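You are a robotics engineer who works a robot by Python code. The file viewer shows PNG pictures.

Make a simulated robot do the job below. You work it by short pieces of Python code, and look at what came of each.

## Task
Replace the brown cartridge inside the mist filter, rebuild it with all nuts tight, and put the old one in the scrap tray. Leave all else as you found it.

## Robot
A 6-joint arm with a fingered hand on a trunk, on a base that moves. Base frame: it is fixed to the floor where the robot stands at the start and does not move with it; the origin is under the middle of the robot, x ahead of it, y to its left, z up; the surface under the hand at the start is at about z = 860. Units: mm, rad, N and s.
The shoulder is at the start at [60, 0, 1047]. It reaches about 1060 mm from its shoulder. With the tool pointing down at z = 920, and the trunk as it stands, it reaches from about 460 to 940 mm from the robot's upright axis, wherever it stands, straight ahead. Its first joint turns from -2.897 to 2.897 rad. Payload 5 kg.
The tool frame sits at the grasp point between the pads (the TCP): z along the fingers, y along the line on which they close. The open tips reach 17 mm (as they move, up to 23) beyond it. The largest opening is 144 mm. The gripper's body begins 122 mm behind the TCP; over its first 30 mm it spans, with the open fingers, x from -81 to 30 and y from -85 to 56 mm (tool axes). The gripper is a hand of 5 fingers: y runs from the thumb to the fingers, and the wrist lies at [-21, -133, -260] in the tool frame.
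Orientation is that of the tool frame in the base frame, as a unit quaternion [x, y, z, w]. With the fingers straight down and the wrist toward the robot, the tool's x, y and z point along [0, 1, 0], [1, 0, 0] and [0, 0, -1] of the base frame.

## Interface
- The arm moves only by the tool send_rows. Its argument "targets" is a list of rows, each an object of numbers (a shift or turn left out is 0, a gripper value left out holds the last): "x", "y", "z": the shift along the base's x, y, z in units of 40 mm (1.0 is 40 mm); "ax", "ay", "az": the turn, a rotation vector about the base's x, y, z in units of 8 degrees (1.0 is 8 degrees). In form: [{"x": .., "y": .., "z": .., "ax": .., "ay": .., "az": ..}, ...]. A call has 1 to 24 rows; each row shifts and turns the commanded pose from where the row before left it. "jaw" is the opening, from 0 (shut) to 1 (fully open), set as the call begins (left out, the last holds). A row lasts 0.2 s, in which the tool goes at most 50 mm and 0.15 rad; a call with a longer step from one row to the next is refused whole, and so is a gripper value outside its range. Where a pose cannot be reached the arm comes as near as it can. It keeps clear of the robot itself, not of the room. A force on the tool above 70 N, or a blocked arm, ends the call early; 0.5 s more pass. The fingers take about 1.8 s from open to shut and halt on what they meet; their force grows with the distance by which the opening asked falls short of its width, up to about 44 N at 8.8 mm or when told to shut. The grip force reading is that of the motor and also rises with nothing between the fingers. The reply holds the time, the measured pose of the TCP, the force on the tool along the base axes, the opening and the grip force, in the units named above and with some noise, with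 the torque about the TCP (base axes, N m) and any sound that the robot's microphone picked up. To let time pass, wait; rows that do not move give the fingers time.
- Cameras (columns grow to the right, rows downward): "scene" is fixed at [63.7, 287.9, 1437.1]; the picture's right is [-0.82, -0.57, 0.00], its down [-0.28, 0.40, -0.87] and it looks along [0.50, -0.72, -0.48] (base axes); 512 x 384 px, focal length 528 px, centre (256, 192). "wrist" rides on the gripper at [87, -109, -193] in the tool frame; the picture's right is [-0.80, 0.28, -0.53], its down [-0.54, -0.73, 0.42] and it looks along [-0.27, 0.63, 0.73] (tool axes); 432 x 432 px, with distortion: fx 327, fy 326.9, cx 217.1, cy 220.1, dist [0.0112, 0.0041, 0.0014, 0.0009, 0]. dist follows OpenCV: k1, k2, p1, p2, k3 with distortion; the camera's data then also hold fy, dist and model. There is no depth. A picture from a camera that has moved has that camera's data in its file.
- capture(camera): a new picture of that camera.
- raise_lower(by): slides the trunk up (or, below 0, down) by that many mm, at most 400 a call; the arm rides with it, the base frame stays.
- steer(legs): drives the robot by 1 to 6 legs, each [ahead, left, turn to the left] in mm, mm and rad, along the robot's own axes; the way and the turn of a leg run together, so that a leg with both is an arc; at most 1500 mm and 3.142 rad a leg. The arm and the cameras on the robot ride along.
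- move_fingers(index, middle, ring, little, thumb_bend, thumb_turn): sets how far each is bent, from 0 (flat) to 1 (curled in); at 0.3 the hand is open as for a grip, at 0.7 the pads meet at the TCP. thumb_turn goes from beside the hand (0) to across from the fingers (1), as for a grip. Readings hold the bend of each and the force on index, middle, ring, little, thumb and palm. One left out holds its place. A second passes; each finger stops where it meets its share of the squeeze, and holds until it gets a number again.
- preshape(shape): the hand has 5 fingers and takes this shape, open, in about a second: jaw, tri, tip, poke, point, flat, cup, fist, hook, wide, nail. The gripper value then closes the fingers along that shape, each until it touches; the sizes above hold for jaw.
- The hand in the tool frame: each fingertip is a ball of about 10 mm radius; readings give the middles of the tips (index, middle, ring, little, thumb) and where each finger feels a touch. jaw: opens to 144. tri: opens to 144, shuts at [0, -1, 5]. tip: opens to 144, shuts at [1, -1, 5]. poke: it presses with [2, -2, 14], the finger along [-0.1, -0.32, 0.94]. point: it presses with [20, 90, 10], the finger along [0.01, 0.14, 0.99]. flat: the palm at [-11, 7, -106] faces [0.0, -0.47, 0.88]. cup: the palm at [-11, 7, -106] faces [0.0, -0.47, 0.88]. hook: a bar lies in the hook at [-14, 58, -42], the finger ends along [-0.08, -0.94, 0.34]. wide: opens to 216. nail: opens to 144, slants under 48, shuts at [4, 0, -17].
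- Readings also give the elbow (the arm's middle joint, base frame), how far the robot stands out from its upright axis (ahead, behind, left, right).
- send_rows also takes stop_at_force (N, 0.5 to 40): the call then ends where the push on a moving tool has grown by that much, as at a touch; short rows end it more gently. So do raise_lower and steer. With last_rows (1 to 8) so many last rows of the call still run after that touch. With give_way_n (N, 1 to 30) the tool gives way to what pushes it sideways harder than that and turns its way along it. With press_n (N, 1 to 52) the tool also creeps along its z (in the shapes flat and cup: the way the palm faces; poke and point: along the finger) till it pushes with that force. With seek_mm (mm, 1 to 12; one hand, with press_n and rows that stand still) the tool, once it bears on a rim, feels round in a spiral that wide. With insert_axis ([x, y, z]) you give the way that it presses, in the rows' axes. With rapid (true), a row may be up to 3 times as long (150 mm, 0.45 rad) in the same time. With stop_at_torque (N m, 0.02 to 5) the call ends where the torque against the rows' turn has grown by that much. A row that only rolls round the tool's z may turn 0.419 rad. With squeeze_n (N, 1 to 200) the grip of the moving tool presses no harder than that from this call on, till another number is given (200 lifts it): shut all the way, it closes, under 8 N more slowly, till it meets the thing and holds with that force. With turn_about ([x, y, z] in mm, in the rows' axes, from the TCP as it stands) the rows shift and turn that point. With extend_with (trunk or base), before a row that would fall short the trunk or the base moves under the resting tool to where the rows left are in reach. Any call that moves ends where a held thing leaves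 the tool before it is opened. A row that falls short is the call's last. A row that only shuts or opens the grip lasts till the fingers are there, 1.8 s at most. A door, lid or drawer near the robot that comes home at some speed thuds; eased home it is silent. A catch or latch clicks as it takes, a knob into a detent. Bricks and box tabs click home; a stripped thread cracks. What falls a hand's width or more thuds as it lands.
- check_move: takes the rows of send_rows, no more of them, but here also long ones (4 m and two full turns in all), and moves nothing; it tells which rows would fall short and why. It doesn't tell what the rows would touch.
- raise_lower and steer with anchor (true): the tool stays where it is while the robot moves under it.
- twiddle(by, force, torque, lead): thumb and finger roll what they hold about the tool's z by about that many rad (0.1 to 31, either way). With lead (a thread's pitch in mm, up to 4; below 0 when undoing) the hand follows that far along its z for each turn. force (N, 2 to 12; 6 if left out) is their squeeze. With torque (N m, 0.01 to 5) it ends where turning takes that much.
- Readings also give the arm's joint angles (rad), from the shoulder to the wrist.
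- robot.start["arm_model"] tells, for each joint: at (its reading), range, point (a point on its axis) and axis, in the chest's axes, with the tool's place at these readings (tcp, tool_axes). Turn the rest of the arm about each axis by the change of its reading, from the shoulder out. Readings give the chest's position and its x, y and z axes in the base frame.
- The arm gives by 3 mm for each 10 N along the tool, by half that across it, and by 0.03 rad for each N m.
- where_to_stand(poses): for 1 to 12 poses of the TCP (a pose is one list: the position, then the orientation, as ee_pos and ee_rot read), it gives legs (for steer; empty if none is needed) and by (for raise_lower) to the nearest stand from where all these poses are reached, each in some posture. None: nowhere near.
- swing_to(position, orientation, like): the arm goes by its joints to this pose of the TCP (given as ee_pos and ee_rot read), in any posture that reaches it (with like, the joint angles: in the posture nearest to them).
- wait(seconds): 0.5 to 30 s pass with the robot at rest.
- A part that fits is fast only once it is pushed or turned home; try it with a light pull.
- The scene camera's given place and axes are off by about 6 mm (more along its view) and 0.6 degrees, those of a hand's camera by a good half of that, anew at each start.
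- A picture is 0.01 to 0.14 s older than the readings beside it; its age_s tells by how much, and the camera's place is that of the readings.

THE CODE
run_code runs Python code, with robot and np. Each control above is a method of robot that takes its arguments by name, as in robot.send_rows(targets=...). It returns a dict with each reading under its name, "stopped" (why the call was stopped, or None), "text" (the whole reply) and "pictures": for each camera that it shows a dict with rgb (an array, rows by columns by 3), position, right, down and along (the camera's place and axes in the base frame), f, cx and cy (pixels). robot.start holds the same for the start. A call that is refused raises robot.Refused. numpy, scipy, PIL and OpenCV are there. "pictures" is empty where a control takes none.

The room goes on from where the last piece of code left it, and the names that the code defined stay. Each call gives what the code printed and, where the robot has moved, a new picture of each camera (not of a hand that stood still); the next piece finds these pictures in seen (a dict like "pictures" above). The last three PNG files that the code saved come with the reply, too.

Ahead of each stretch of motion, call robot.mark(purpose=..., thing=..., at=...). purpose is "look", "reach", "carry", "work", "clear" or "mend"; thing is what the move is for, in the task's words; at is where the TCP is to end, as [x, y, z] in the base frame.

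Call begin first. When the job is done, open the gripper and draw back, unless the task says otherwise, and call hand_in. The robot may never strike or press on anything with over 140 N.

Request:
begin()

```text
The code runs in /workdir/runs/start0.
clock: 0.0
ee_pos: [278.4, -410.4, 1069.6]
ee_rot: [0.707, 0.707, 0.0, 0.0]
wrist_force: [0.5, -0.2, 0.8]
torque: [0.01, -0.01, 0.03]
width: 143.9
finger_force: 0.0
shape: jaw
bend: [0.3, 0.3, 0.3, 0.3, 0.3, 0.97]
finger forces: [0.0, 0.0, 0.0, 0.1, 0.1, 0.1]
fingertips: [[8.4, 81.1, 4.9], [-15.7, 81.8, 6.2], [-39.0, 82.1, -0.3], [-61.4, 80.3, -25.8], [-0.1, -82.8, 2.5]]
joint angles: [1.377, -0.012, 0.0, 1.852, 0.248, 1.473, -2.009]
elbow: [69.5, -33.4, 1399.3]
trunk travel left (down, up): [-456.0, 134.0]
robot x, y, heading: [-2.3, -0.9, 0.001]
stands out: [386.0, 319.0, 319.0, 501.0]
chest position: [0.6, -0.8, 1046.5]
chest axes: [[1.0, 0.0, 0.0001], [0.0, 1.0, 0.0006], [-0.0001, -0.0006, 1.0]]
at 0 s; pictures: scene, wrist
```

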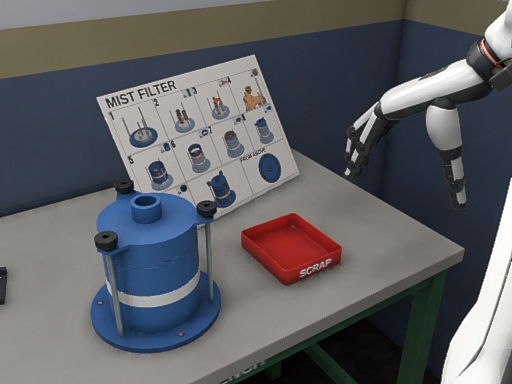

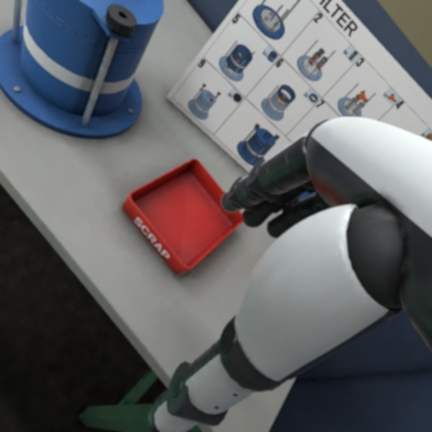

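```python
from PIL import Image
import cv2, json
print(robot.start.keys())
for k,v in robot.start.items():
    if k not in('pictures','text'): print(k,v)
P=robot.start['pictures']
for c in P:
    print(c,{k:v for k,v in P[c].items() if k!='rgb'})
def up(img,box,s,name):
    x0,y0,x1,y1=box
    im=Image.fromarray(img[y0:y1,x0:x1]).resize(((x1-x0)*s,(y1-y0)*s),Image.LANCZOS); im.save(name)
up(P['scene']['rgb'],(85,45,310,230),5,'a.png')
up(P['scene']['rgb'],(0,0,512,384),2,'b.png')
up(P['wrist']['rgb'],(150,0,432,200),4,'c.png')
```

```text
dict_keys(['stopped', 'text', 'clock', 'ee_pos', 'ee_rot', 'wrist_force', 'torque', 'width', 'finger_force', 'shape', 'bend', 'finger forces', 'fingertips', 'joint angles', 'elbow', 'trunk travel left (down, up)', 'robot x, y, heading', 'stands out', 'chest position', 'chest axes', 'pictures', 'arm_model'])
stopped None
clock 0.0
ee_pos [278.4, -410.4, 1069.6]
ee_rot [0.707, 0.707, 0.0, 0.0]
wrist_force [0.5, -0.2, 0.8]
torque [0.01, -0.01, 0.03]
width 143.9
finger_force 0.0
shape jaw
bend [0.3, 0.3, 0.3, 0.3, 0.3, 0.97]
finger forces [0.0, 0.0, 0.0, 0.1, 0.1, 0.1]
fingertips [[8.4, 81.1, 4.9], [-15.7, 81.8, 6.2], [-39.0, 82.1, -0.3], [-61.4, 80.3, -25.8], [-0.1, -82.8, 2.5]]
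joint angles [1.377, -0.012, 0.0, 1.852, 0.248, 1.473, -2.009]
elbow [69.5, -33.4, 1399.3]
trunk travel left (down, up) [-456.0, 134.0]
robot x, y, heading [-2.3, -0.9, 0.001]
stands out [386.0, 319.0, 319.0, 501.0]
chest position [0.6, -0.8, 1046.5]
chest axes [[1.0, 0.0, 0.0001], [0.0, 1.0, 0.0006], [-0.0001, -0.0006, 1.0]]
arm_model {'at': [1.37741, -0.01152, 0.0, 1.85092, 0.24819, 1.47288, -2.00887], 'range': [[-2.86234, 2.86234], [-1.46608, 2.05949], [0.0, 0.0], [0.03491, 2.56563], [-2.86234, 2.86234], [-2.86234, 2.86234], [-3.00197, 3.00197]], 'point': [[60.0, 0.6, -171.4], [60.1, 0.7, 0.2], [59.8, 1.9, 106.4], [66.8, -33.5, 354.4], [93.1, -167.9, 357.4], [144.8, -431.9, 283.5], [186.9, -432.0, 227.6]], 'axis': [[-0.0001, -0.0006, -1.0], [0.9814, 0.1922, -0.0002], [0.0, 0.0, 0.0], [0.9814, 0.1922, -0.0002], [0.1853, -0.9463, -0.2648], [0.9273, -0.3673, 0.0725], [0.6017, -0.0006, -0.7988]], 'slides': [False, False, False, False, False, False, False], 'tcp': [278.1, -410.8, 23.3], 'tool_axes': [[0.0001, 1.0, -0.0007], [1.0, -0.0001, -0.0002], [-0.0002, -0.0007, -1.0]]}
scene {'position': array([  63.7,  287.9, 1437.1]), 'right': array([-0.8212, -0.5707,  0.    ]), 'down': array([-0.2767,  0.3981, -0.8746]), 'along': array([ 0.4991, -0.7182, -0.4848]), 'f': 527.5, 'cx': 256.0, 'cy': 192.0, 'age_s': 0.032}
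wrist {'position': array([ 167.8, -326.2, 1261.8]), 'right': array([ 0.284 , -0.7968,  0.5333]), 'down': array([-0.7261, -0.542 , -0.4231]), 'along': array([ 0.6263, -0.267 , -0.7325]), 'f': 327.0, 'cx': 217.1, 'cy': 220.1, 'fy': 326.9, 'dist': array([0.0112, 0.0041, 0.0014, 0.0009, 0.    ]), 'model': 'radial', 'age_s': 0.036}
at 0 s; pictures: a.png, b.png, c.png
```

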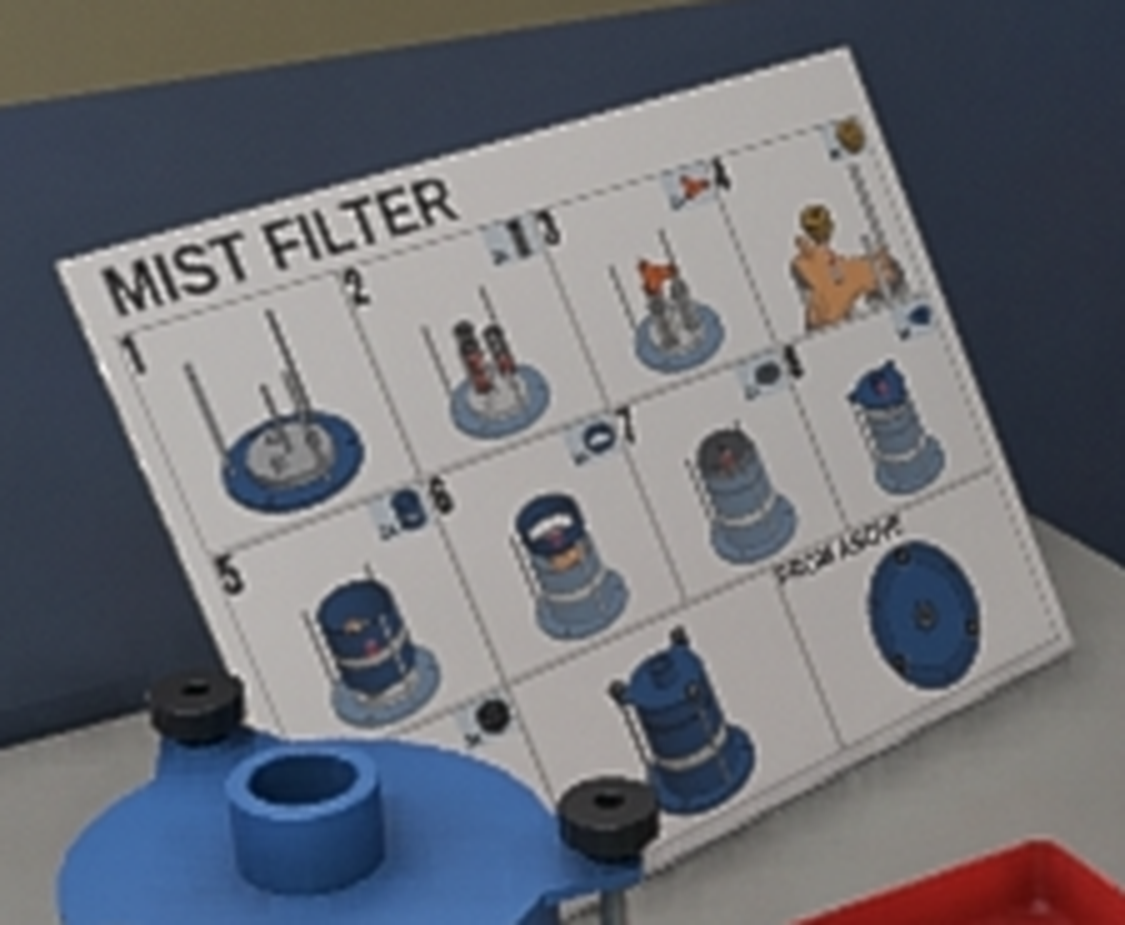

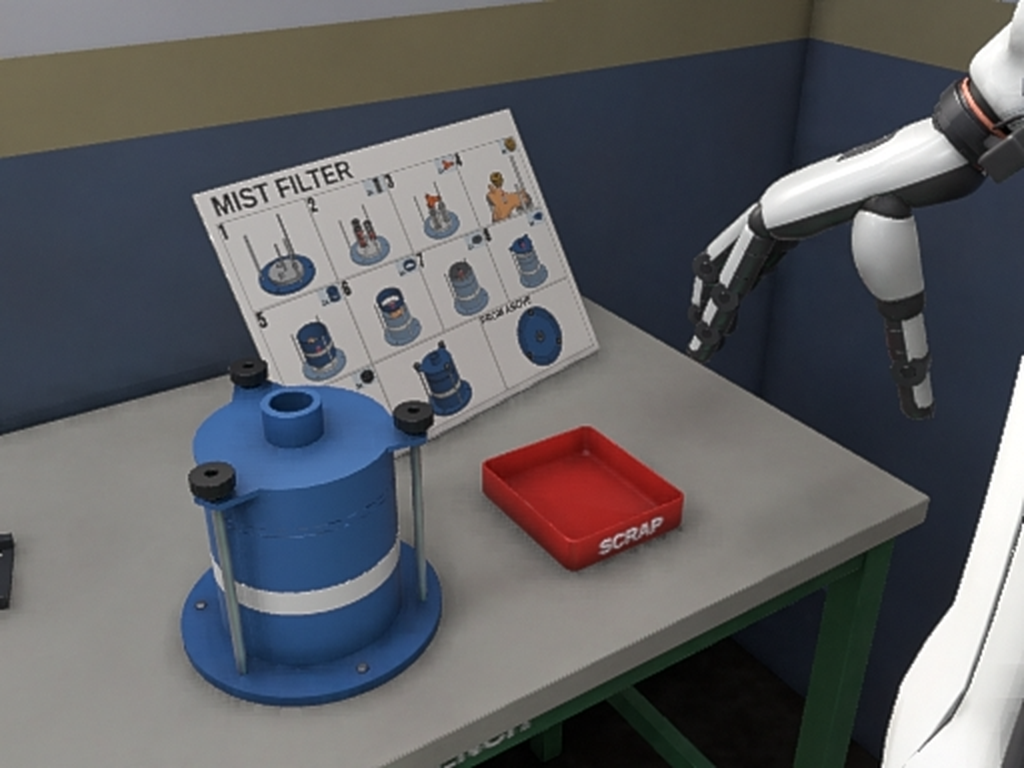

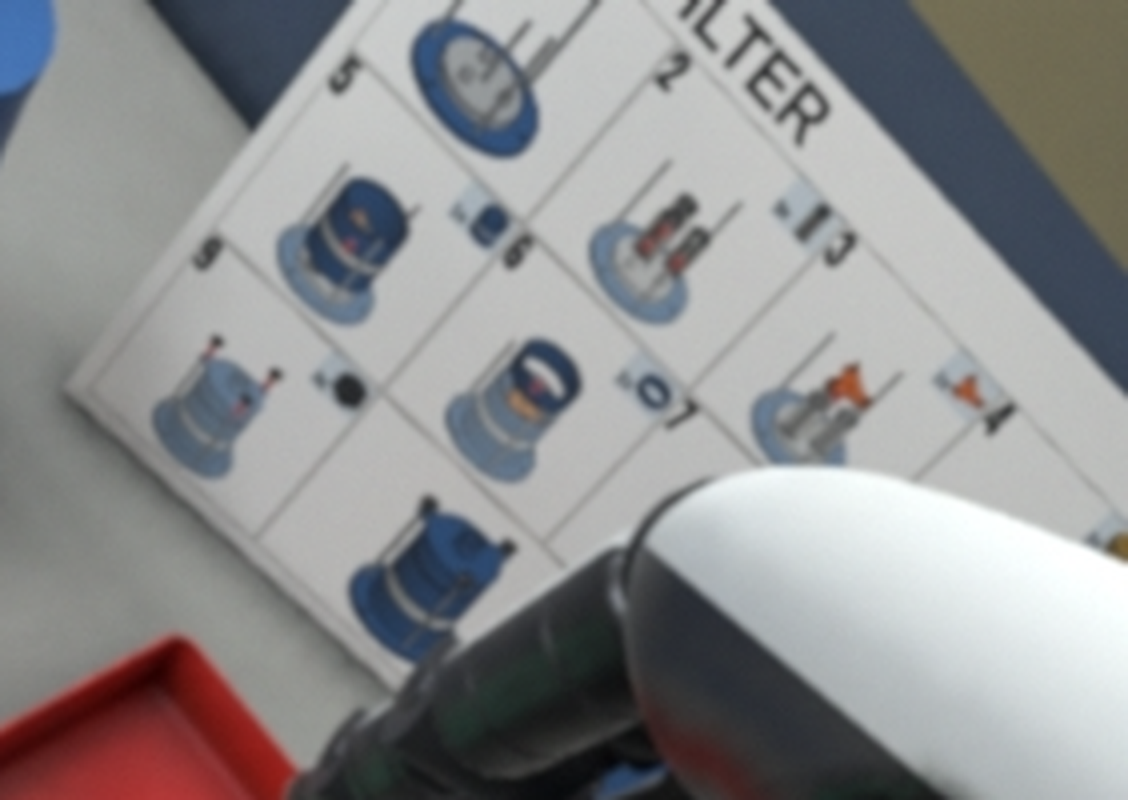

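```python
from scipy.spatial.transform import Rotation as Rot
def avg(cam,n=8):
    ims=[]
    for i in range(n):
        r=robot.capture(camera=cam)
        p=r['pictures'][cam]; ims.append(p['rgb'].astype(float))
    p=dict(p); p['rgb']=np.clip(np.mean(ims,0)+.5,0,255).astype(np.uint8); return p
def ray(p,u,v):
    if 'dist' in p and p['dist'] is not None:
        K=np.array([[p['f'],0,p['cx']],[0,p.get('fy',p['f']),p['cy']],[0,0,1]])
        x,y=cv2.undistortPoints(np.array([[[u,v]]],float),K,np.array(p['dist']))[0,0]
    else: x=(u-p['cx'])/p['f']; y=(v-p['cy'])/p['f']
    d=np.array(p['right'])*x+np.array(p['down'])*y+np.array(p['along'])
    return np.array(p['position'],float),d/np.linalg.norm(d)
def onz(p,u,v,z):
    o,d=ray(p,u,v); return o+d*(z-o[2])/d[2]
def proj(p,X):
    X=np.atleast_2d(np.array(X,float))-np.array(p['position'])
    c=np.stack([X@p['right'],X@p['down'],X@p['along']],1)
    if 'dist' in p and p['dist'] is not None:
        K=np.array([[p['f'],0,p['cx']],[0,p.get('fy',p['f']),p['cy']],[0,0,1]])
        return cv2.projectPoints(c,np.zeros(3),np.zeros(3),K,np.array(p['dist']))[0][:,0]
    return np.stack([p['cx']+p['f']*c[:,0]/c[:,2],p['cy']+p['f']*c[:,1]/c[:,2]],1)
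def tri(obs):
    A=np.zeros((3,3));b=np.zeros(3);rs=[ray(*o) for o in obs]
    for o,d in rs:
        M=np.eye(3)-np.outer(d,d);A+=M;b+=M@o
    X=np.linalg.solve(A,b)
    return X,[round(float(np.linalg.norm(np.cross(X-o,d))),1) for o,d in rs]
np.set_printoptions(precision=1,suppress=True)
S0=avg('scene',10);W0=avg('wrist',10)
def grid(img,box,s,name,step=10):
    x0,y0,x1,y1=box
    im=np.array(Image.fromarray(img[y0:y1,x0:x1]).resize(((x1-x0)*s,(y1-y0)*s),Image.BICUBIC))
    for x in range((x0//step+1)*step,x1,step):
        X=int((x-x0+.5)*s); cv2.line(im,(X,0),(X,8),(255,255,0),1); cv2.putText(im,str(x),(X-12,20),0,.35,(255,255,0),1)
    for y in range((y0//step+1)*step,y1,step):
        Y=int((y-y0+.5)*s); cv2.line(im,(0,Y),(8,Y),(255,255,0),1); cv2.putText(im,str(y),(10,Y+4),0,.35,(255,255,0),1)
    Image.fromarray(im).save(name)
grid(S0['rgb'],(80,170,240,360),6,'a.png')
grid(W0['rgb'],(0,0,180,150),6,'b.png')
up(S0['rgb'],(95,60,300,215),6,'c.png')
print(robot.capture(camera='scene')['text'])
```

```text
taken
at 0 s; pictures: a.png, b.png, c.png
```

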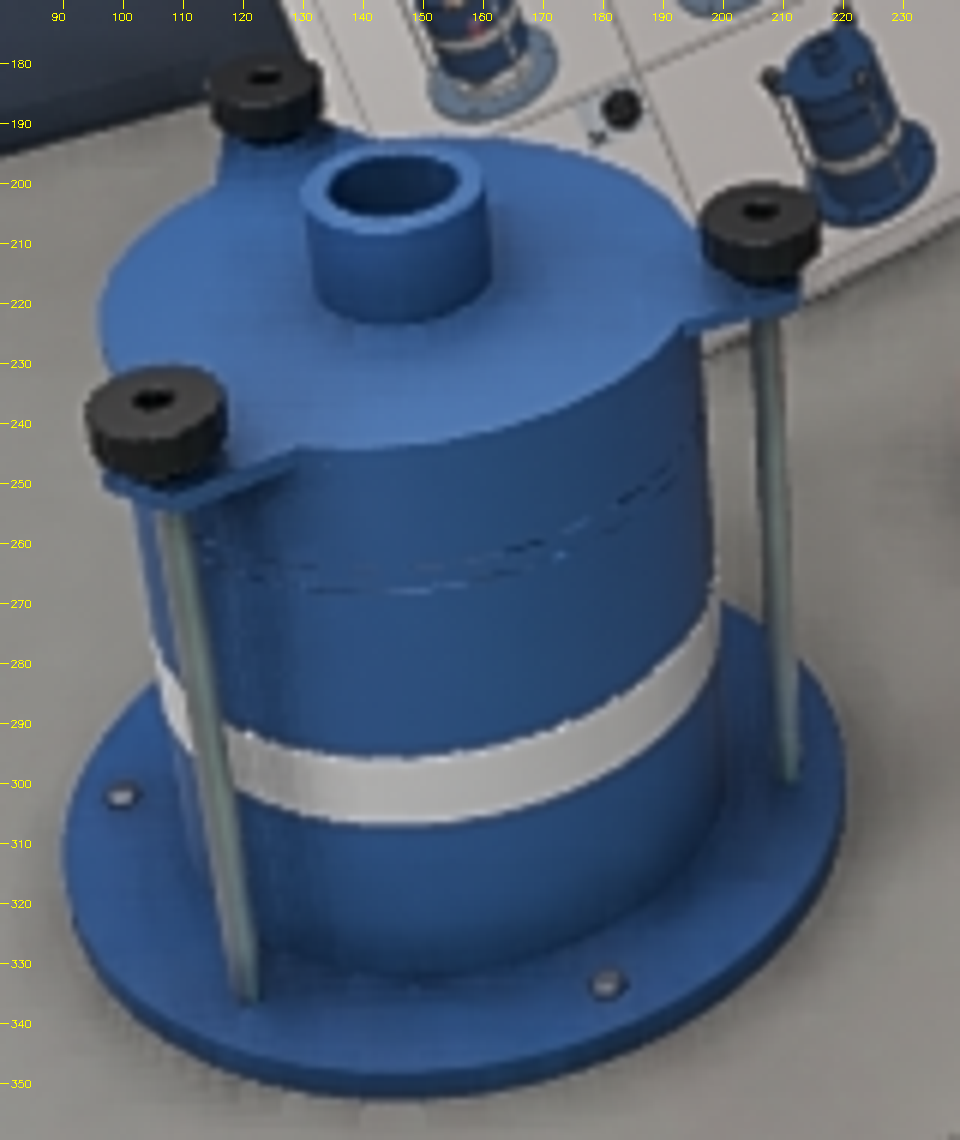

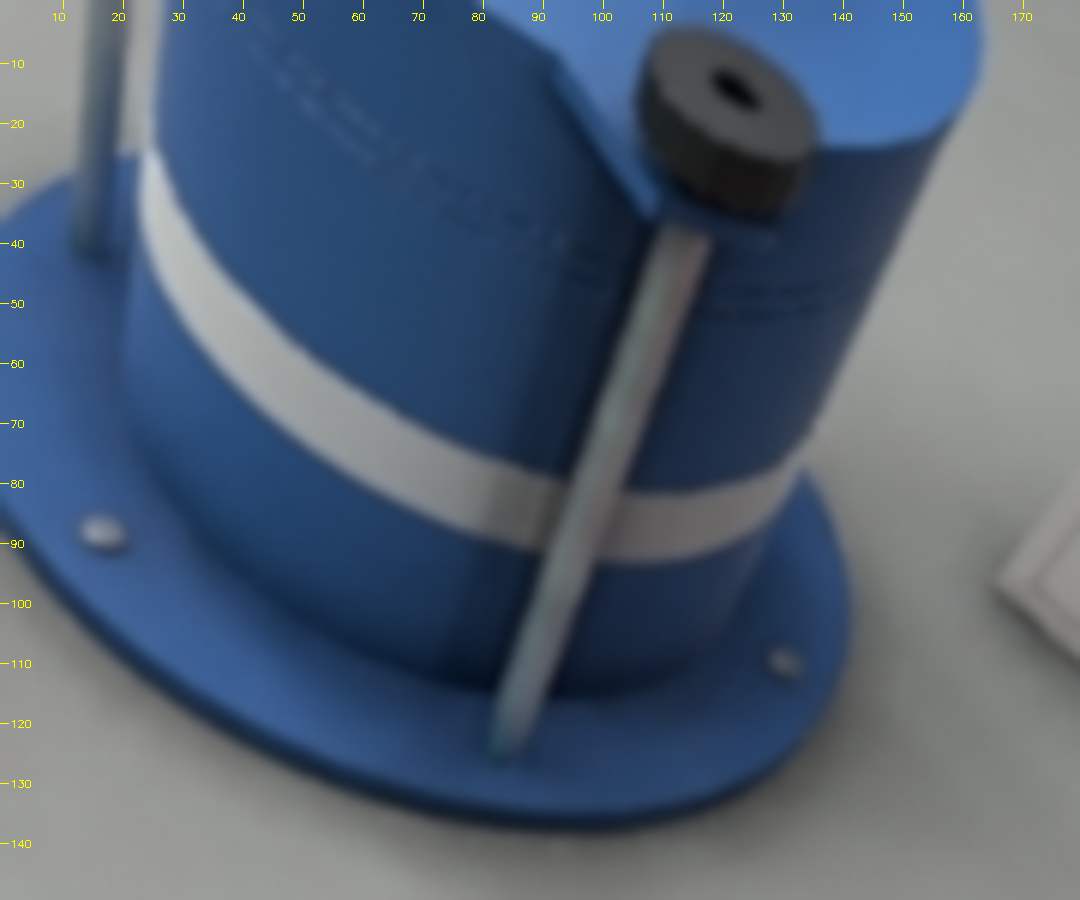

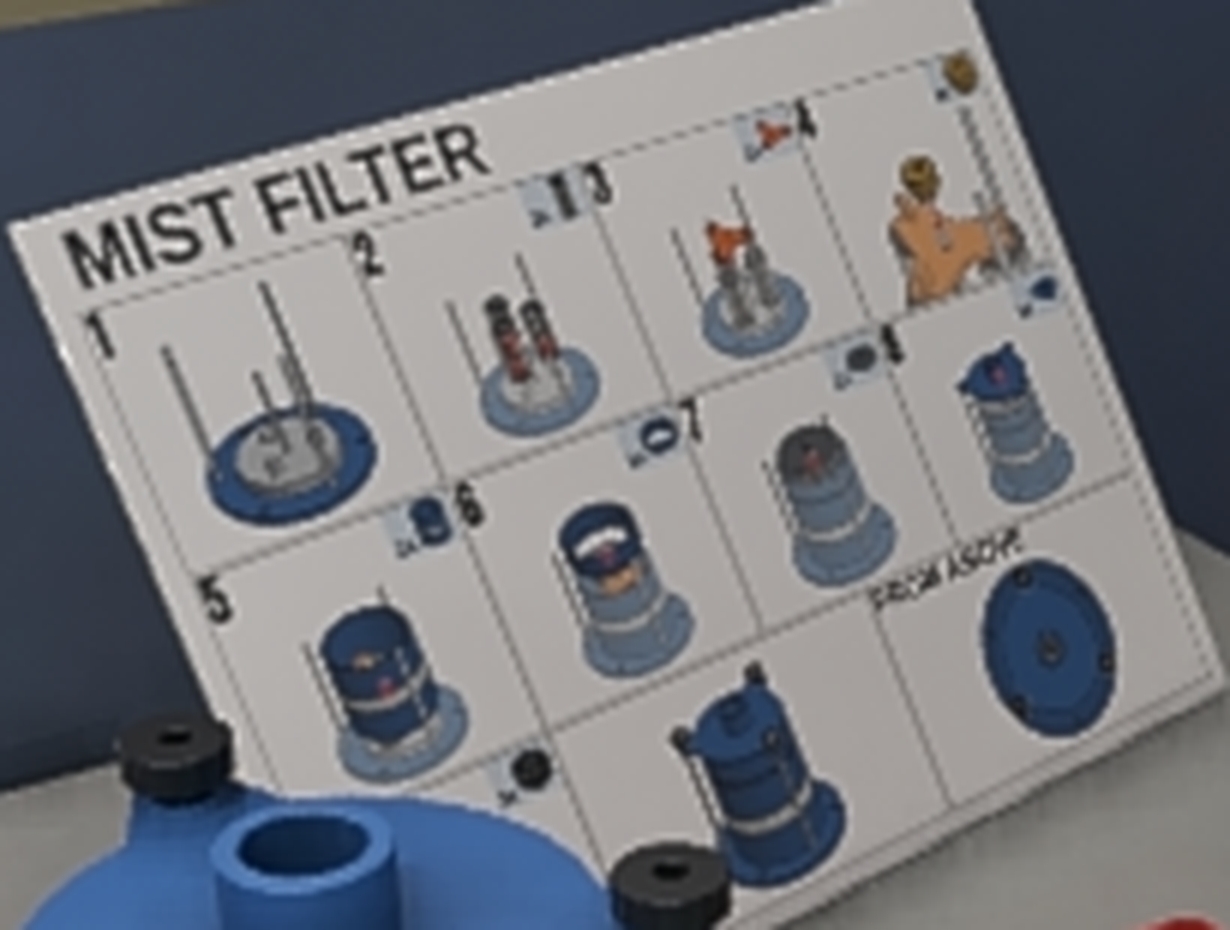

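```python
print('nutR',tri([(S0,205.8,204.2),(W0,122.0,14.0)]))
print('bolt',tri([(S0,180.3,333.2),(W0,16.3,87.8)]))
print('rodR',tri([(S0,210.5,299),(W0,84,125)]))
print('rodF',tri([(S0,120.5,335.5),(W0,14.5,41)]))
for z in (1030,1035,1040,1045,1050):
    a=[onz(S0,*q,z) for q in [(205.8,204.2),(104.8,235.8),(123.3,182.0)]]
    print(z,a,np.mean(a,0),[round(np.linalg.norm(a[i]-a[(i+1)%3]),1) for i in range(3)])
for nm,q in dict(tableCorner=(464,250),edge2=(200,378),far=(0,216),far2=(293,149),sheetR=(299,175),blk=(5,270),blk2=(4,303),trayA=(287,285),trayB=(341,262)).items():
    print(nm,onz(S0,*q,860))
print('sheetL',onz(W0,166,97,860))
print('tray',[tri([(S0,*a),(W0,*b)]) for a,b in [((286,271),(123,207)),((341.5,249),(178,274)),((241,233),(195,160))]])
```

```text
nutR (array([ 508.9, -221.4, 1046.8]), [2.7, 2.7])
bolt (array([ 495.6, -132.2,  868.3]), [2.0, 2.0])
rodR (array([ 512. , -223.1,  863.8]), [2.7, 2.7])
rodF (array([568.4, -79.4, 865.9]), [2.3, 2.3])
1030 [array([ 523.9, -239.8, 1030. ]), array([ 583.3,  -93. , 1030. ]), array([ 681.8, -218.3, 1030. ])] [ 596.3 -183.7 1030. ] [np.float64(158.4), np.float64(159.4), np.float64(159.4)]
1035 [array([ 518.2, -233.4, 1035. ]), array([ 577. ,  -88.3, 1035. ]), array([ 674.2, -212.1, 1035. ])] [ 589.8 -177.9 1035. ] [np.float64(156.5), np.float64(157.4), np.float64(157.5)]
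1040 [array([ 512.6, -226.9, 1040. ]), array([ 570.6,  -83.7, 1040. ]), array([ 666.6, -205.8, 1040. ])] [ 583.3 -172.1 1040. ] [np.float64(154.5), np.float64(155.4), np.float64(155.5)]
1045 [array([ 506.9, -220.4, 1045. ]), array([ 564.2,  -79. , 1045. ]), array([ 659.1, -199.6, 1045. ])] [ 576.7 -166.3 1045. ] [np.float64(152.6), np.float64(153.5), np.float64(153.6)]
1050 [array([ 501.3, -213.9, 1050. ]), array([ 557.8,  -74.3, 1050. ]), array([ 651.5, -193.4, 1050. ])] [ 570.2 -160.5 1050. ] [np.float64(150.6), np.float64(151.5), np.float64(151.6)]
tableCorner [ 207.6 -605.6  860. ]
edge2 [419.3 -88.4 860. ]
far [1037.3 -177.6  860. ]
far2 [ 711.3 -815.6  860. ]
sheetR [ 621.2 -694.8  860. ]
blk [861.5 -76.5 860. ]
blk2 [782.6 -24.3 860. ]
trayA [ 426.8 -327.6  860. ]
trayB [ 380.7 -439.5  860. ]
sheetL [ 691.3 -288.5  860. ]
tray [(array([ 427.6, -333.2,  880.1]), [6.5, 6.5]), (array([ 378.3, -440.1,  885.7]), [4.6, 4.6]), (array([ 569.8, -387.8,  882.9]), [2.9, 2.9])]
at 0 s; pictures: none, as the robot has not moved
```

```python
R0=Rot.from_quat([0.70710678,0.70710678,0,0])
def Ry(deg): return Rot.from_euler('z',deg,degrees=True)*R0
ST=dict(robot.start); LOG=[]
def upd(r):
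    global ST
    for k,v in r.items():
        if k not in ('pictures',): ST[k]=v
    return r
def show(r=None,extra=True):
    r=r or ST
    R=Rot.from_quat(r['ee_rot']); e=(R*R0.inv()).as_euler('zyx',degrees=True)
    print('t',r['clock'],'pos',r['ee_pos'],'ypr',e,'F',r['wrist_force'],'T',r['torque'],'w',r['width'],'ff',r['finger_force'],'stop',r.get('stopped'))
    if extra: print('   fingers',r['finger forces'],'tips',r['fingertips'],'q',r['joint angles'])
def cur(): return np.array(ST['ee_pos'],float),Rot.from_quat(ST['ee_rot'])
def path_rows(p0,Ra,wps,Rb=None,v=40,w=0.12,blend=40,rot_span=(0,1),minrows=2,acc=14):
    pts=[np.array(p0,float)]+[np.array(x,float) for x in wps]
    dense=[pts[0]]
    for i in range(1,len(pts)-1):
        a,b,c=pts[i-1],pts[i],pts[i+1]
        la,lc=np.linalg.norm(b-a),np.linalg.norm(c-b)
        d=min(blend,la/2,lc/2)
        if d<1e-3: dense.append(b); continue
        s=b+(a-b)/la*d; e=b+(c-b)/lc*d
        for t in np.linspace(0,1,12): dense.append((1-t)**2*s+2*t*(1-t)*b+t*t*e)
    dense.append(pts[-1]); dense=np.array(dense)
    L=np.r_[0,np.cumsum(np.linalg.norm(np.diff(dense,axis=0),axis=1))]
    rv=(Rb*Ra.inv()).as_rotvec() if Rb is not None else np.zeros(3)
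    for n in range(minrows,200):
        # trapezoid speed profile
        k=np.arange(n)+.5; ramp=max(1.,min(v/acc,n/2.))
        sp=np.minimum(1,np.minimum(k,n-k)/ramp); s=np.r_[0,np.cumsum(sp)]/sp.sum()
        f=np.clip((s-rot_span[0])/(rot_span[1]-rot_span[0]),0,1)
        dl=np.diff(s)*L[-1]
        if dl.max()<=v and np.diff(f).max()*np.linalg.norm(rv)<=w and dl[0]<=acc: break
    P=np.stack([np.interp(s*L[-1],L,dense[:,j]) for j in range(3)],1) if L[-1]>1e-6 else np.repeat(dense[:1],n+1,0)
    rows=[]
    for i in range(n):
        d=(P[i+1]-P[i])/40; a=rv*(f[i+1]-f[i])/np.radians(8)
        rows.append(dict(x=float(d[0]),y=float(d[1]),z=float(d[2]),ax=float(a[0]),ay=float(a[1]),az=float(a[2])))
    return rows
def go(wps,Rb=None,jaw=None,v=40,check=False,kw={},**pk):
    if np.ndim(wps)==1: wps=[wps]
    if isinstance(Rb,(int,float)): Rb=Ry(Rb)
    p0,Ra=cur(); rows=path_rows(p0,Ra,wps,Rb,v=v,**pk)
    if check:
        print(len(rows),'rows'); r=robot.check_move(targets=rows[:24]); print(r['text']); return r
    for i in range(0,len(rows),24):
        a=dict(targets=rows[i:i+24],**kw)
        if jaw is not None and i==0: a['jaw']=jaw
        r=upd(robot.send_rows(**a))
        if r['stopped']: break
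    show(r); return r
SH={}
def snap(name,n=4,cams=('wrist','scene')):
    for c in cams:
        p=avg(c,n); p['ee_pos']=np.array(ST['ee_pos']); p['ee_rot']=np.array(ST['ee_rot']); p['tips']=np.array(ST['fingertips']); SH[name+'_'+c[0]]=p
    return SH[name+'_'+cams[0][0]]
W0['ee_pos']=np.array(ST['ee_pos']);W0['ee_rot']=np.array(ST['ee_rot']);SH['0_w']=W0;SH['0_s']=S0
robot.mark(purpose='reach',thing='front nut of the mist filter',at=[564,-79,1040])
r=upd(robot.preshape(shape='tip')); print(r['text'])
go([[330,-330,1150],[555,-75,1150]],35,check=True,blend=90)
```

```text
clock: 0.9
ee_pos: [278.2, -410.4, 1069.9]
ee_rot: [0.708, 0.706, 0.0, 0.0]
wrist_force: [-0.3, 1.7, -0.2]
torque: [0.01, -0.02, -0.02]
width: 140.1
finger_force: 0.0
shape: tip
bend: [0.32, 0.9, 0.94, 0.93, 0.31, 0.97]
finger forces: [0.1, 0.0, 0.1, 0.0, 0.1, 0.1]
fingertips: [[1.0, 76.7, 5.8], [-12.8, -5.4, -59.9], [-37.1, -11.5, -76.1], [-51.3, -12.8, -80.9], [-0.1, -82.8, 2.5]]
joint angles: [1.377, -0.012, 0.0, 1.852, 0.248, 1.471, -2.007]
elbow: [69.5, -33.4, 1399.3]
trunk travel left (down, up): [-456.0, 134.0]
robot x, y, heading: [-2.3, -0.9, 0.001]
stands out: [367.0, 319.0, 319.0, 501.0]
chest position: [0.5, -0.7, 1046.5]
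chest axes: [[1.0, 0.0, 0.0001], [0.0, 1.0, 0.0006], [-0.0001, -0.0006, 1.0]]
15 rows
every row is in reach
fingertips at the last pose, as now bent (base frame): [[616.0, -31.0, 1144.0], [558.0, -89.0, 1210.0], [567.0, -113.0, 1226.0], [573.0, -127.0, 1231.0], [487.0, -124.0, 1147.0]]
at 1 s; pictures: scene, wrist
```

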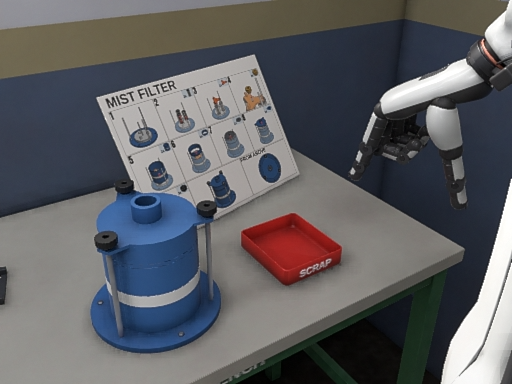

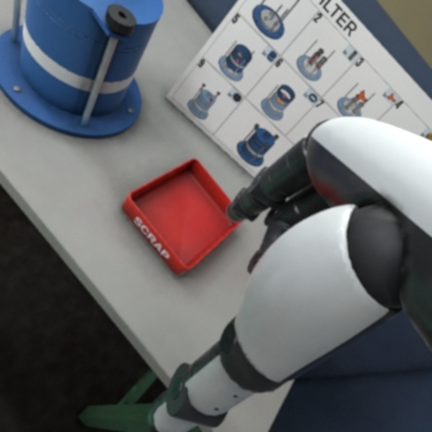

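```python
robot.mark(purpose='reach',thing='front nut of the mist filter',at=[564,-79,1040])
go([[340,-320,1150],[555,-75,1150]],35,jaw=0.4,blend=90)
snap('1')
Image.fromarray(SH['1_w']['rgb']).resize((1080,1080),Image.BICUBIC).save('a.png')
```

```text
t 5.0 pos [554.2, -75.4, 1151.4] ypr [34.7  0.   0.2] F [-0.2, -1.0, -0.1] T [0.0, -0.03, 0.01] w 57.1 ff 0.0 stop None
   fingers [0.0, 0.1, 0.0, 0.0, 0.0, 0.0] tips [[0.8, 38.8, 6.0], [-12.8, -6.1, -66.2], [-35.3, -9.7, -77.6], [-52.2, -11.8, -87.6], [0.8, -39.4, 4.0]] q [0.405, -0.054, 0.0, 1.698, 0.185, 1.403, -1.55]
at 5 s; pictures: scene, wrist, a.png
```

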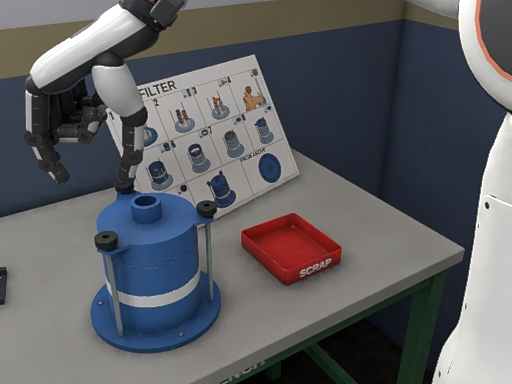

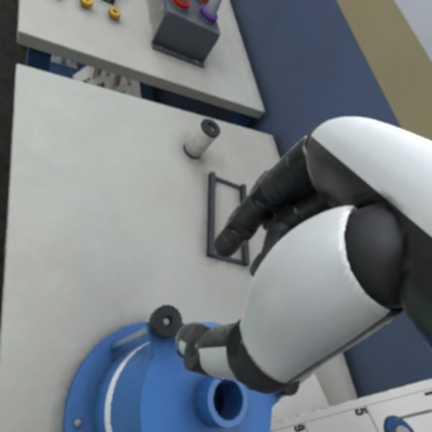

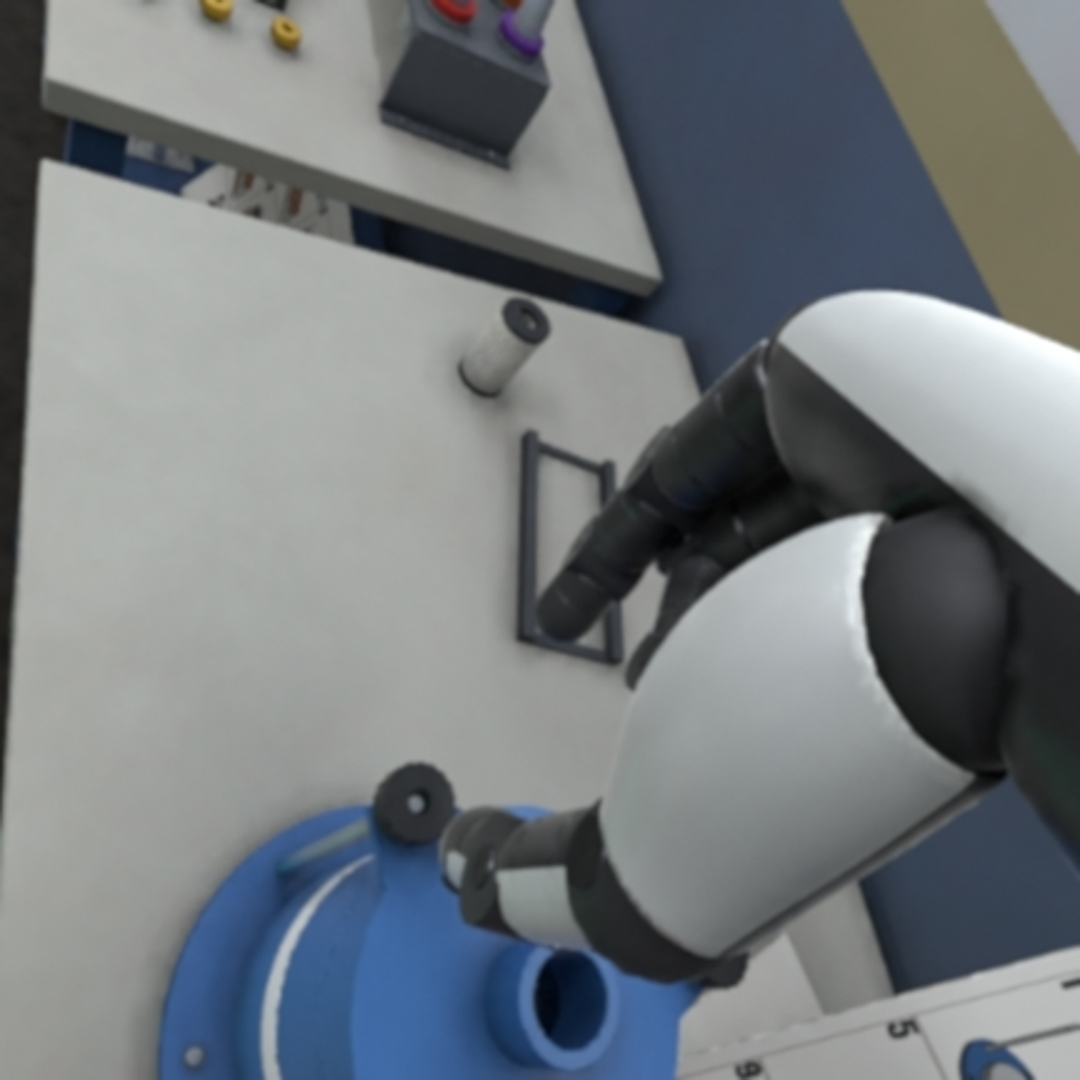

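```python
W1=SH['1_w']
for nm,q in dict(cornerFL=(16.5,63.5),cornerBL=(273,135),front=(1,340),cartbase=(192,150),rackA=(211.5,173),rackB=(243.5,185),rackC=(209,255),rackD=(247,264)).items():
    print(nm,onz(W1,*q,860))
grid(W1['rgb'],(55,290,275,432),5,'a.png')
grid(W1['rgb'],(170,105,270,275),6,'b.png')
grid(SH['1_s']['rgb'],(20,100,240,260),5,'c.png')
```

```text
cornerFL [629.8 414.  860. ]
cornerBL [1194.9  188.   860. ]
front [457.1  -7.9 860. ]
cartbase [891.7 189.9 860. ]
rackA [907.9 126.8 860. ]
rackB [978.6  77.9 860. ]
rackC [791.8 -29.7 860. ]
rackD [864.4 -79.8 860. ]
at 5 s; pictures: a.png, b.png, c.png
```

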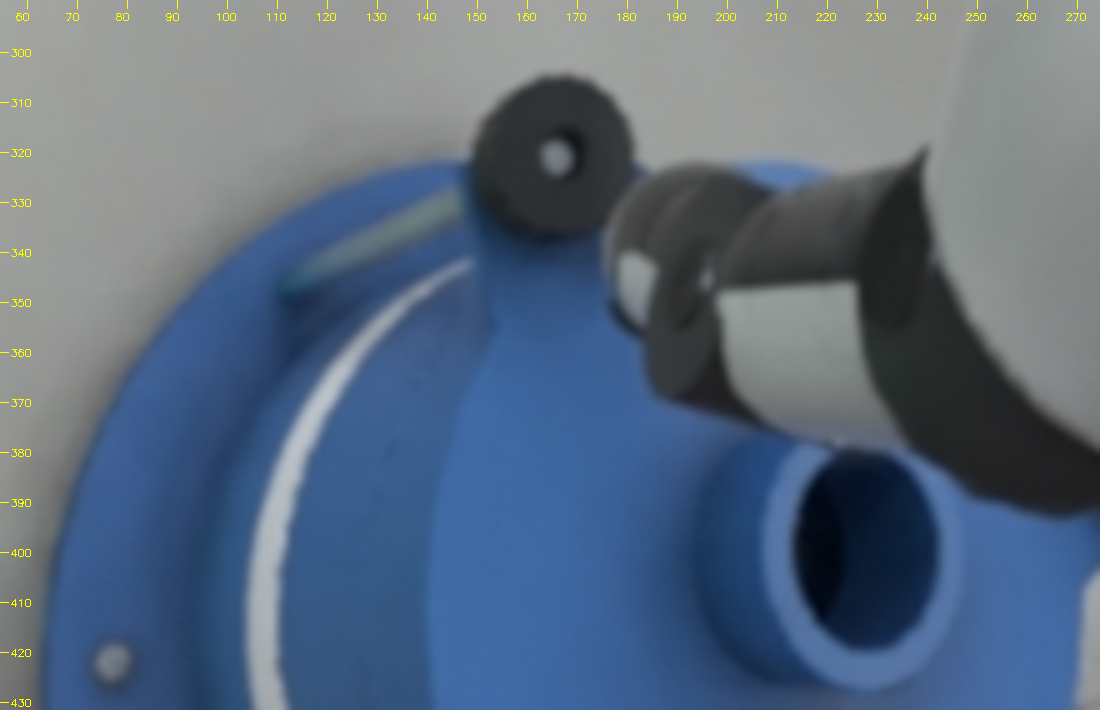

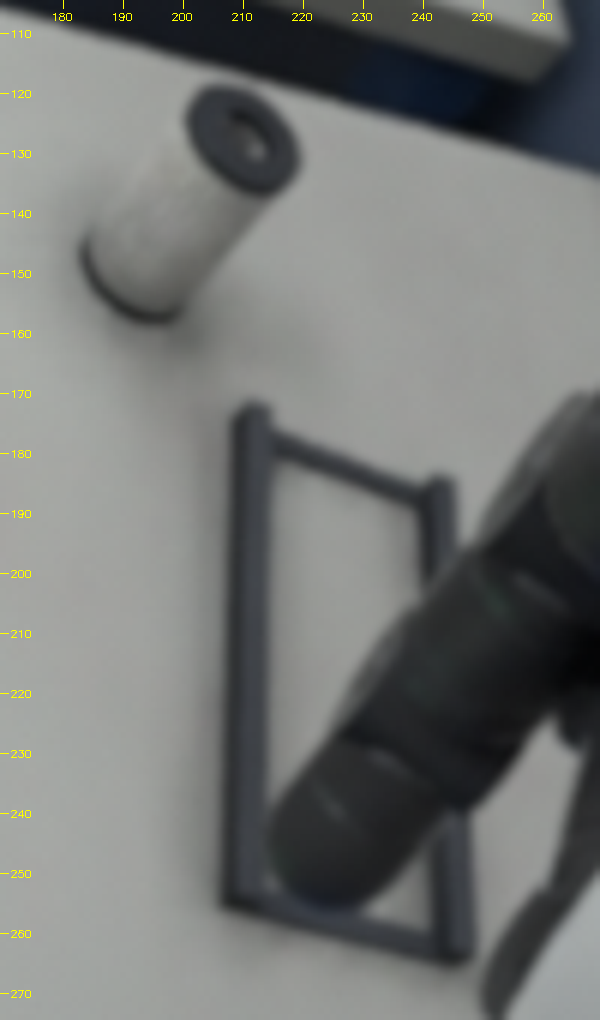

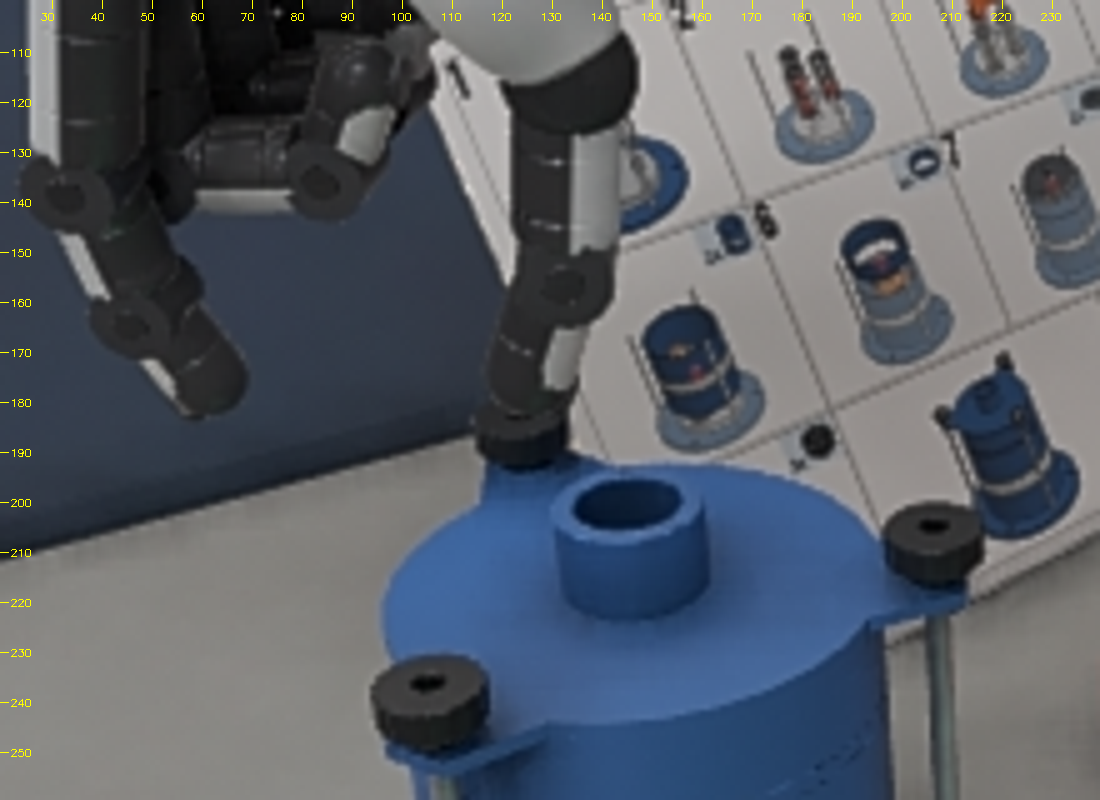

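```python
from scipy.optimize import least_squares
def tipsW(p): return p['ee_pos']+Rot.from_quat(p['ee_rot']).apply(p['tips'])
print(proj(W1,tipsW(W1))[[0,4]],proj(SH['1_s'],tipsW(W1))[[0,4]])
for i in range(3):
    r=robot.capture(camera='wrist'); p=r['pictures']['wrist']; print(r.keys(),np.round(p['position'],2).tolist(),p['along'].tolist())
def corr(p,c):
    # c: 3 shifts, 3 rotations (deg) in the camera's own frame
    M=np.stack([p['right'],p['down'],p['along']],1)
    U,_,Vt=np.linalg.svd(M); M=U@Vt
    q=dict(p); q['position']=np.array(p['position'])+M@c[:3]
    M2=M@Rot.from_rotvec(np.radians(c[3:])).as_matrix()
    q['right'],q['down'],q['along']=M2[:,0],M2[:,1],M2[:,2]; return q
OBS=[('nutR','0_s',205.8,204.2),('nutR','0_w',122.0,14.0),
('bolt','0_s',180.3,333.2),('bolt','0_w',16.3,87.8),('bolt','1_w',77.3,422.0),
('rodR','0_s',210.5,299),('rodR','0_w',84,125),
('rodF','0_s',120.5,335.5),('rodF','0_w',14.5,41),('rodF','1_w',112.5,347.5),
('nutF','0_s',104.8,235.8),('nutF','1_w',167.0,320.2),
('spig','0_s',144.8,200.3),('spig','1_w',227.7,399.0)]
KNOWN=[('1_s',tipsW(W1)[0],61,174.5,1.0),('1_w',tipsW(W1)[0],224,245.3,1.5)]
CS=np.zeros(6);CW=np.zeros(6);PT={}
def cam(n): return corr(SH[n],CS if n.endswith('s') else CW)
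def BA(verbose=True):
    global CS,CW,PT
    names=sorted({o[0] for o in OBS})
    X0=np.concatenate([tri([(SH[o[1]],o[2],o[3]) for o in OBS if o[0]==n])[0] for n in names])
    def res(x,ret=False):
        cs,cw=x[:6],x[6:12];X=x[12:].reshape(-1,3);out=[]
        cams={n:corr(SH[n],cs if n.endswith('s') else cw) for n in {o[1] for o in OBS}|{k[0] for k in KNOWN}}
        for o in OBS:
            s=o[4] if len(o)>4 else (0.5 if o[1].endswith('s') else 0.9)
            out+=list((proj(cams[o[1]],X[names.index(o[0])])[0]-o[2:4])/s)
        for n,Xk,u,v,s in KNOWN: out+=list((proj(cams[n],Xk)[0]-[u,v])/s)
        for n,ax,val,s in FIX: out.append((X[names.index(n)]@np.array(ax,float)-val)/s)
        out+=list(cs/[3.5,3.5,6,.4,.4,.4])+list(cw/[2,2,3,.25,.25,.25])
        return np.array(out)
    s=least_squares(res,np.r_[np.zeros(12),X0]); x=s.x
    CS,CW=x[:6],x[6:12]; PT=dict(zip(names,x[12:].reshape(-1,3)))
    if verbose:
        sd=np.sqrt(np.diag(np.linalg.inv(s.jac.T@s.jac)))
        print('CS',np.round(CS,2).tolist(),'CW',np.round(CW,2).tolist(),'rms',np.sqrt(np.mean(s.fun**2)).round(2),'max',np.abs(s.fun).max().round(1))
        for i,n in enumerate(names): print(n,PT[n],sd[12+3*i:15+3*i])
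FIX=[]
BA()
```

```text
[[224.6 248. ]
 [193.3 341.7]] [[ 64.8 171.7]
 [128.5 170.3]]
dict_keys(['stopped', 'text', 'taken', 'pictures']) [413.9, -67.4, 1342.8] [0.6664, 0.1412, -0.7321]
dict_keys(['stopped', 'text', 'taken', 'pictures']) [413.9, -67.4, 1342.8] [0.6664, 0.1412, -0.7321]
dict_keys(['stopped', 'text', 'taken', 'pictures']) [413.9, -67.4, 1342.8] [0.6664, 0.1412, -0.7321]
CS [1.03, -0.77, 3.3, 0.34, 0.21, -0.17] CW [0.25, 1.39, 1.29, -0.09, -0.01, -0.14] rms 0.29 max 0.9
bolt [ 490.9 -137.   873.6] [2.2 1.5 3.1]
nutF [ 560.9  -83.3 1049.6] [2.1 1.3 2.2]
nutR [ 504.6 -224.6 1049.9] [2.1 1.6 2.1]
rodF [562.8 -84.8 870.7] [2.6 1.5 3.2]
rodR [ 506.2 -226.7  870. ] [2.6 1.9 3.2]
spig [ 574.  -171.2 1058.5] [2.5 1.8 2.5]
at 5 s; pictures: none, as the robot has not moved
```

```python
def circ(c,r,z,n=120):
    t=np.linspace(0,2*np.pi,n); return np.stack([c[0]+r*np.cos(t),c[1]+r*np.sin(t),np.full(n,float(z))],1)
def overlay(name,curves,box,s,fn,gam=1.0,step=10):
    p=cam(name);x0,y0,x1,y1=box
    img=(255*(p['rgb']/255.)**gam).astype(np.uint8)
    grid(img,box,s,fn,step); im=np.array(Image.open(fn))
    cols=[(255,0,0),(0,255,0),(255,255,0),(255,0,255),(0,255,255),(255,128,0)]
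    for i,c in enumerate(curves):
        uv=proj(p,c)
        for u,v in uv:
            X,Y=int((u-x0+.5)*s),int((v-y0+.5)*s)
            if 0<=X<im.shape[1] and 0<=Y<im.shape[0]: cv2.circle(im,(X,Y),1 if len(uv)>3 else 3,cols[i%6],-1)
    Image.fromarray(im).save(fn)
nB=onz(cam('0_s'),123.3,182.0,1049.7); print(nB)
C=np.mean([nB,PT['nutF'],PT['nutR']],0); print(C,[np.linalg.norm((n-C)[:2]) for n in (nB,PT['nutF'],PT['nutR'])])
cv=[circ(C,70,1033),circ(C,70,870),circ(C,104,870),circ(C,20,1058.5,40),circ(C,20,1033,40),circ(PT['nutF'],15,1049.6,24),circ(PT['nutF'],15,1038,24),circ(C,70,995)]
overlay('0_s',cv,(80,170,240,360),6,'a.png')
overlay('1_w',cv,(55,290,285,432),5,'b.png')
overlay('0_w',cv,(0,0,180,150),6,'c.png')
```

```text
[ 655.9 -204.2 1049.7]
[ 573.8 -170.7 1049.7] [np.float64(88.68046026598542), np.float64(88.34851487549096), np.float64(87.7018934073797)]
at 5 s; pictures: a.png, b.png, c.png
```

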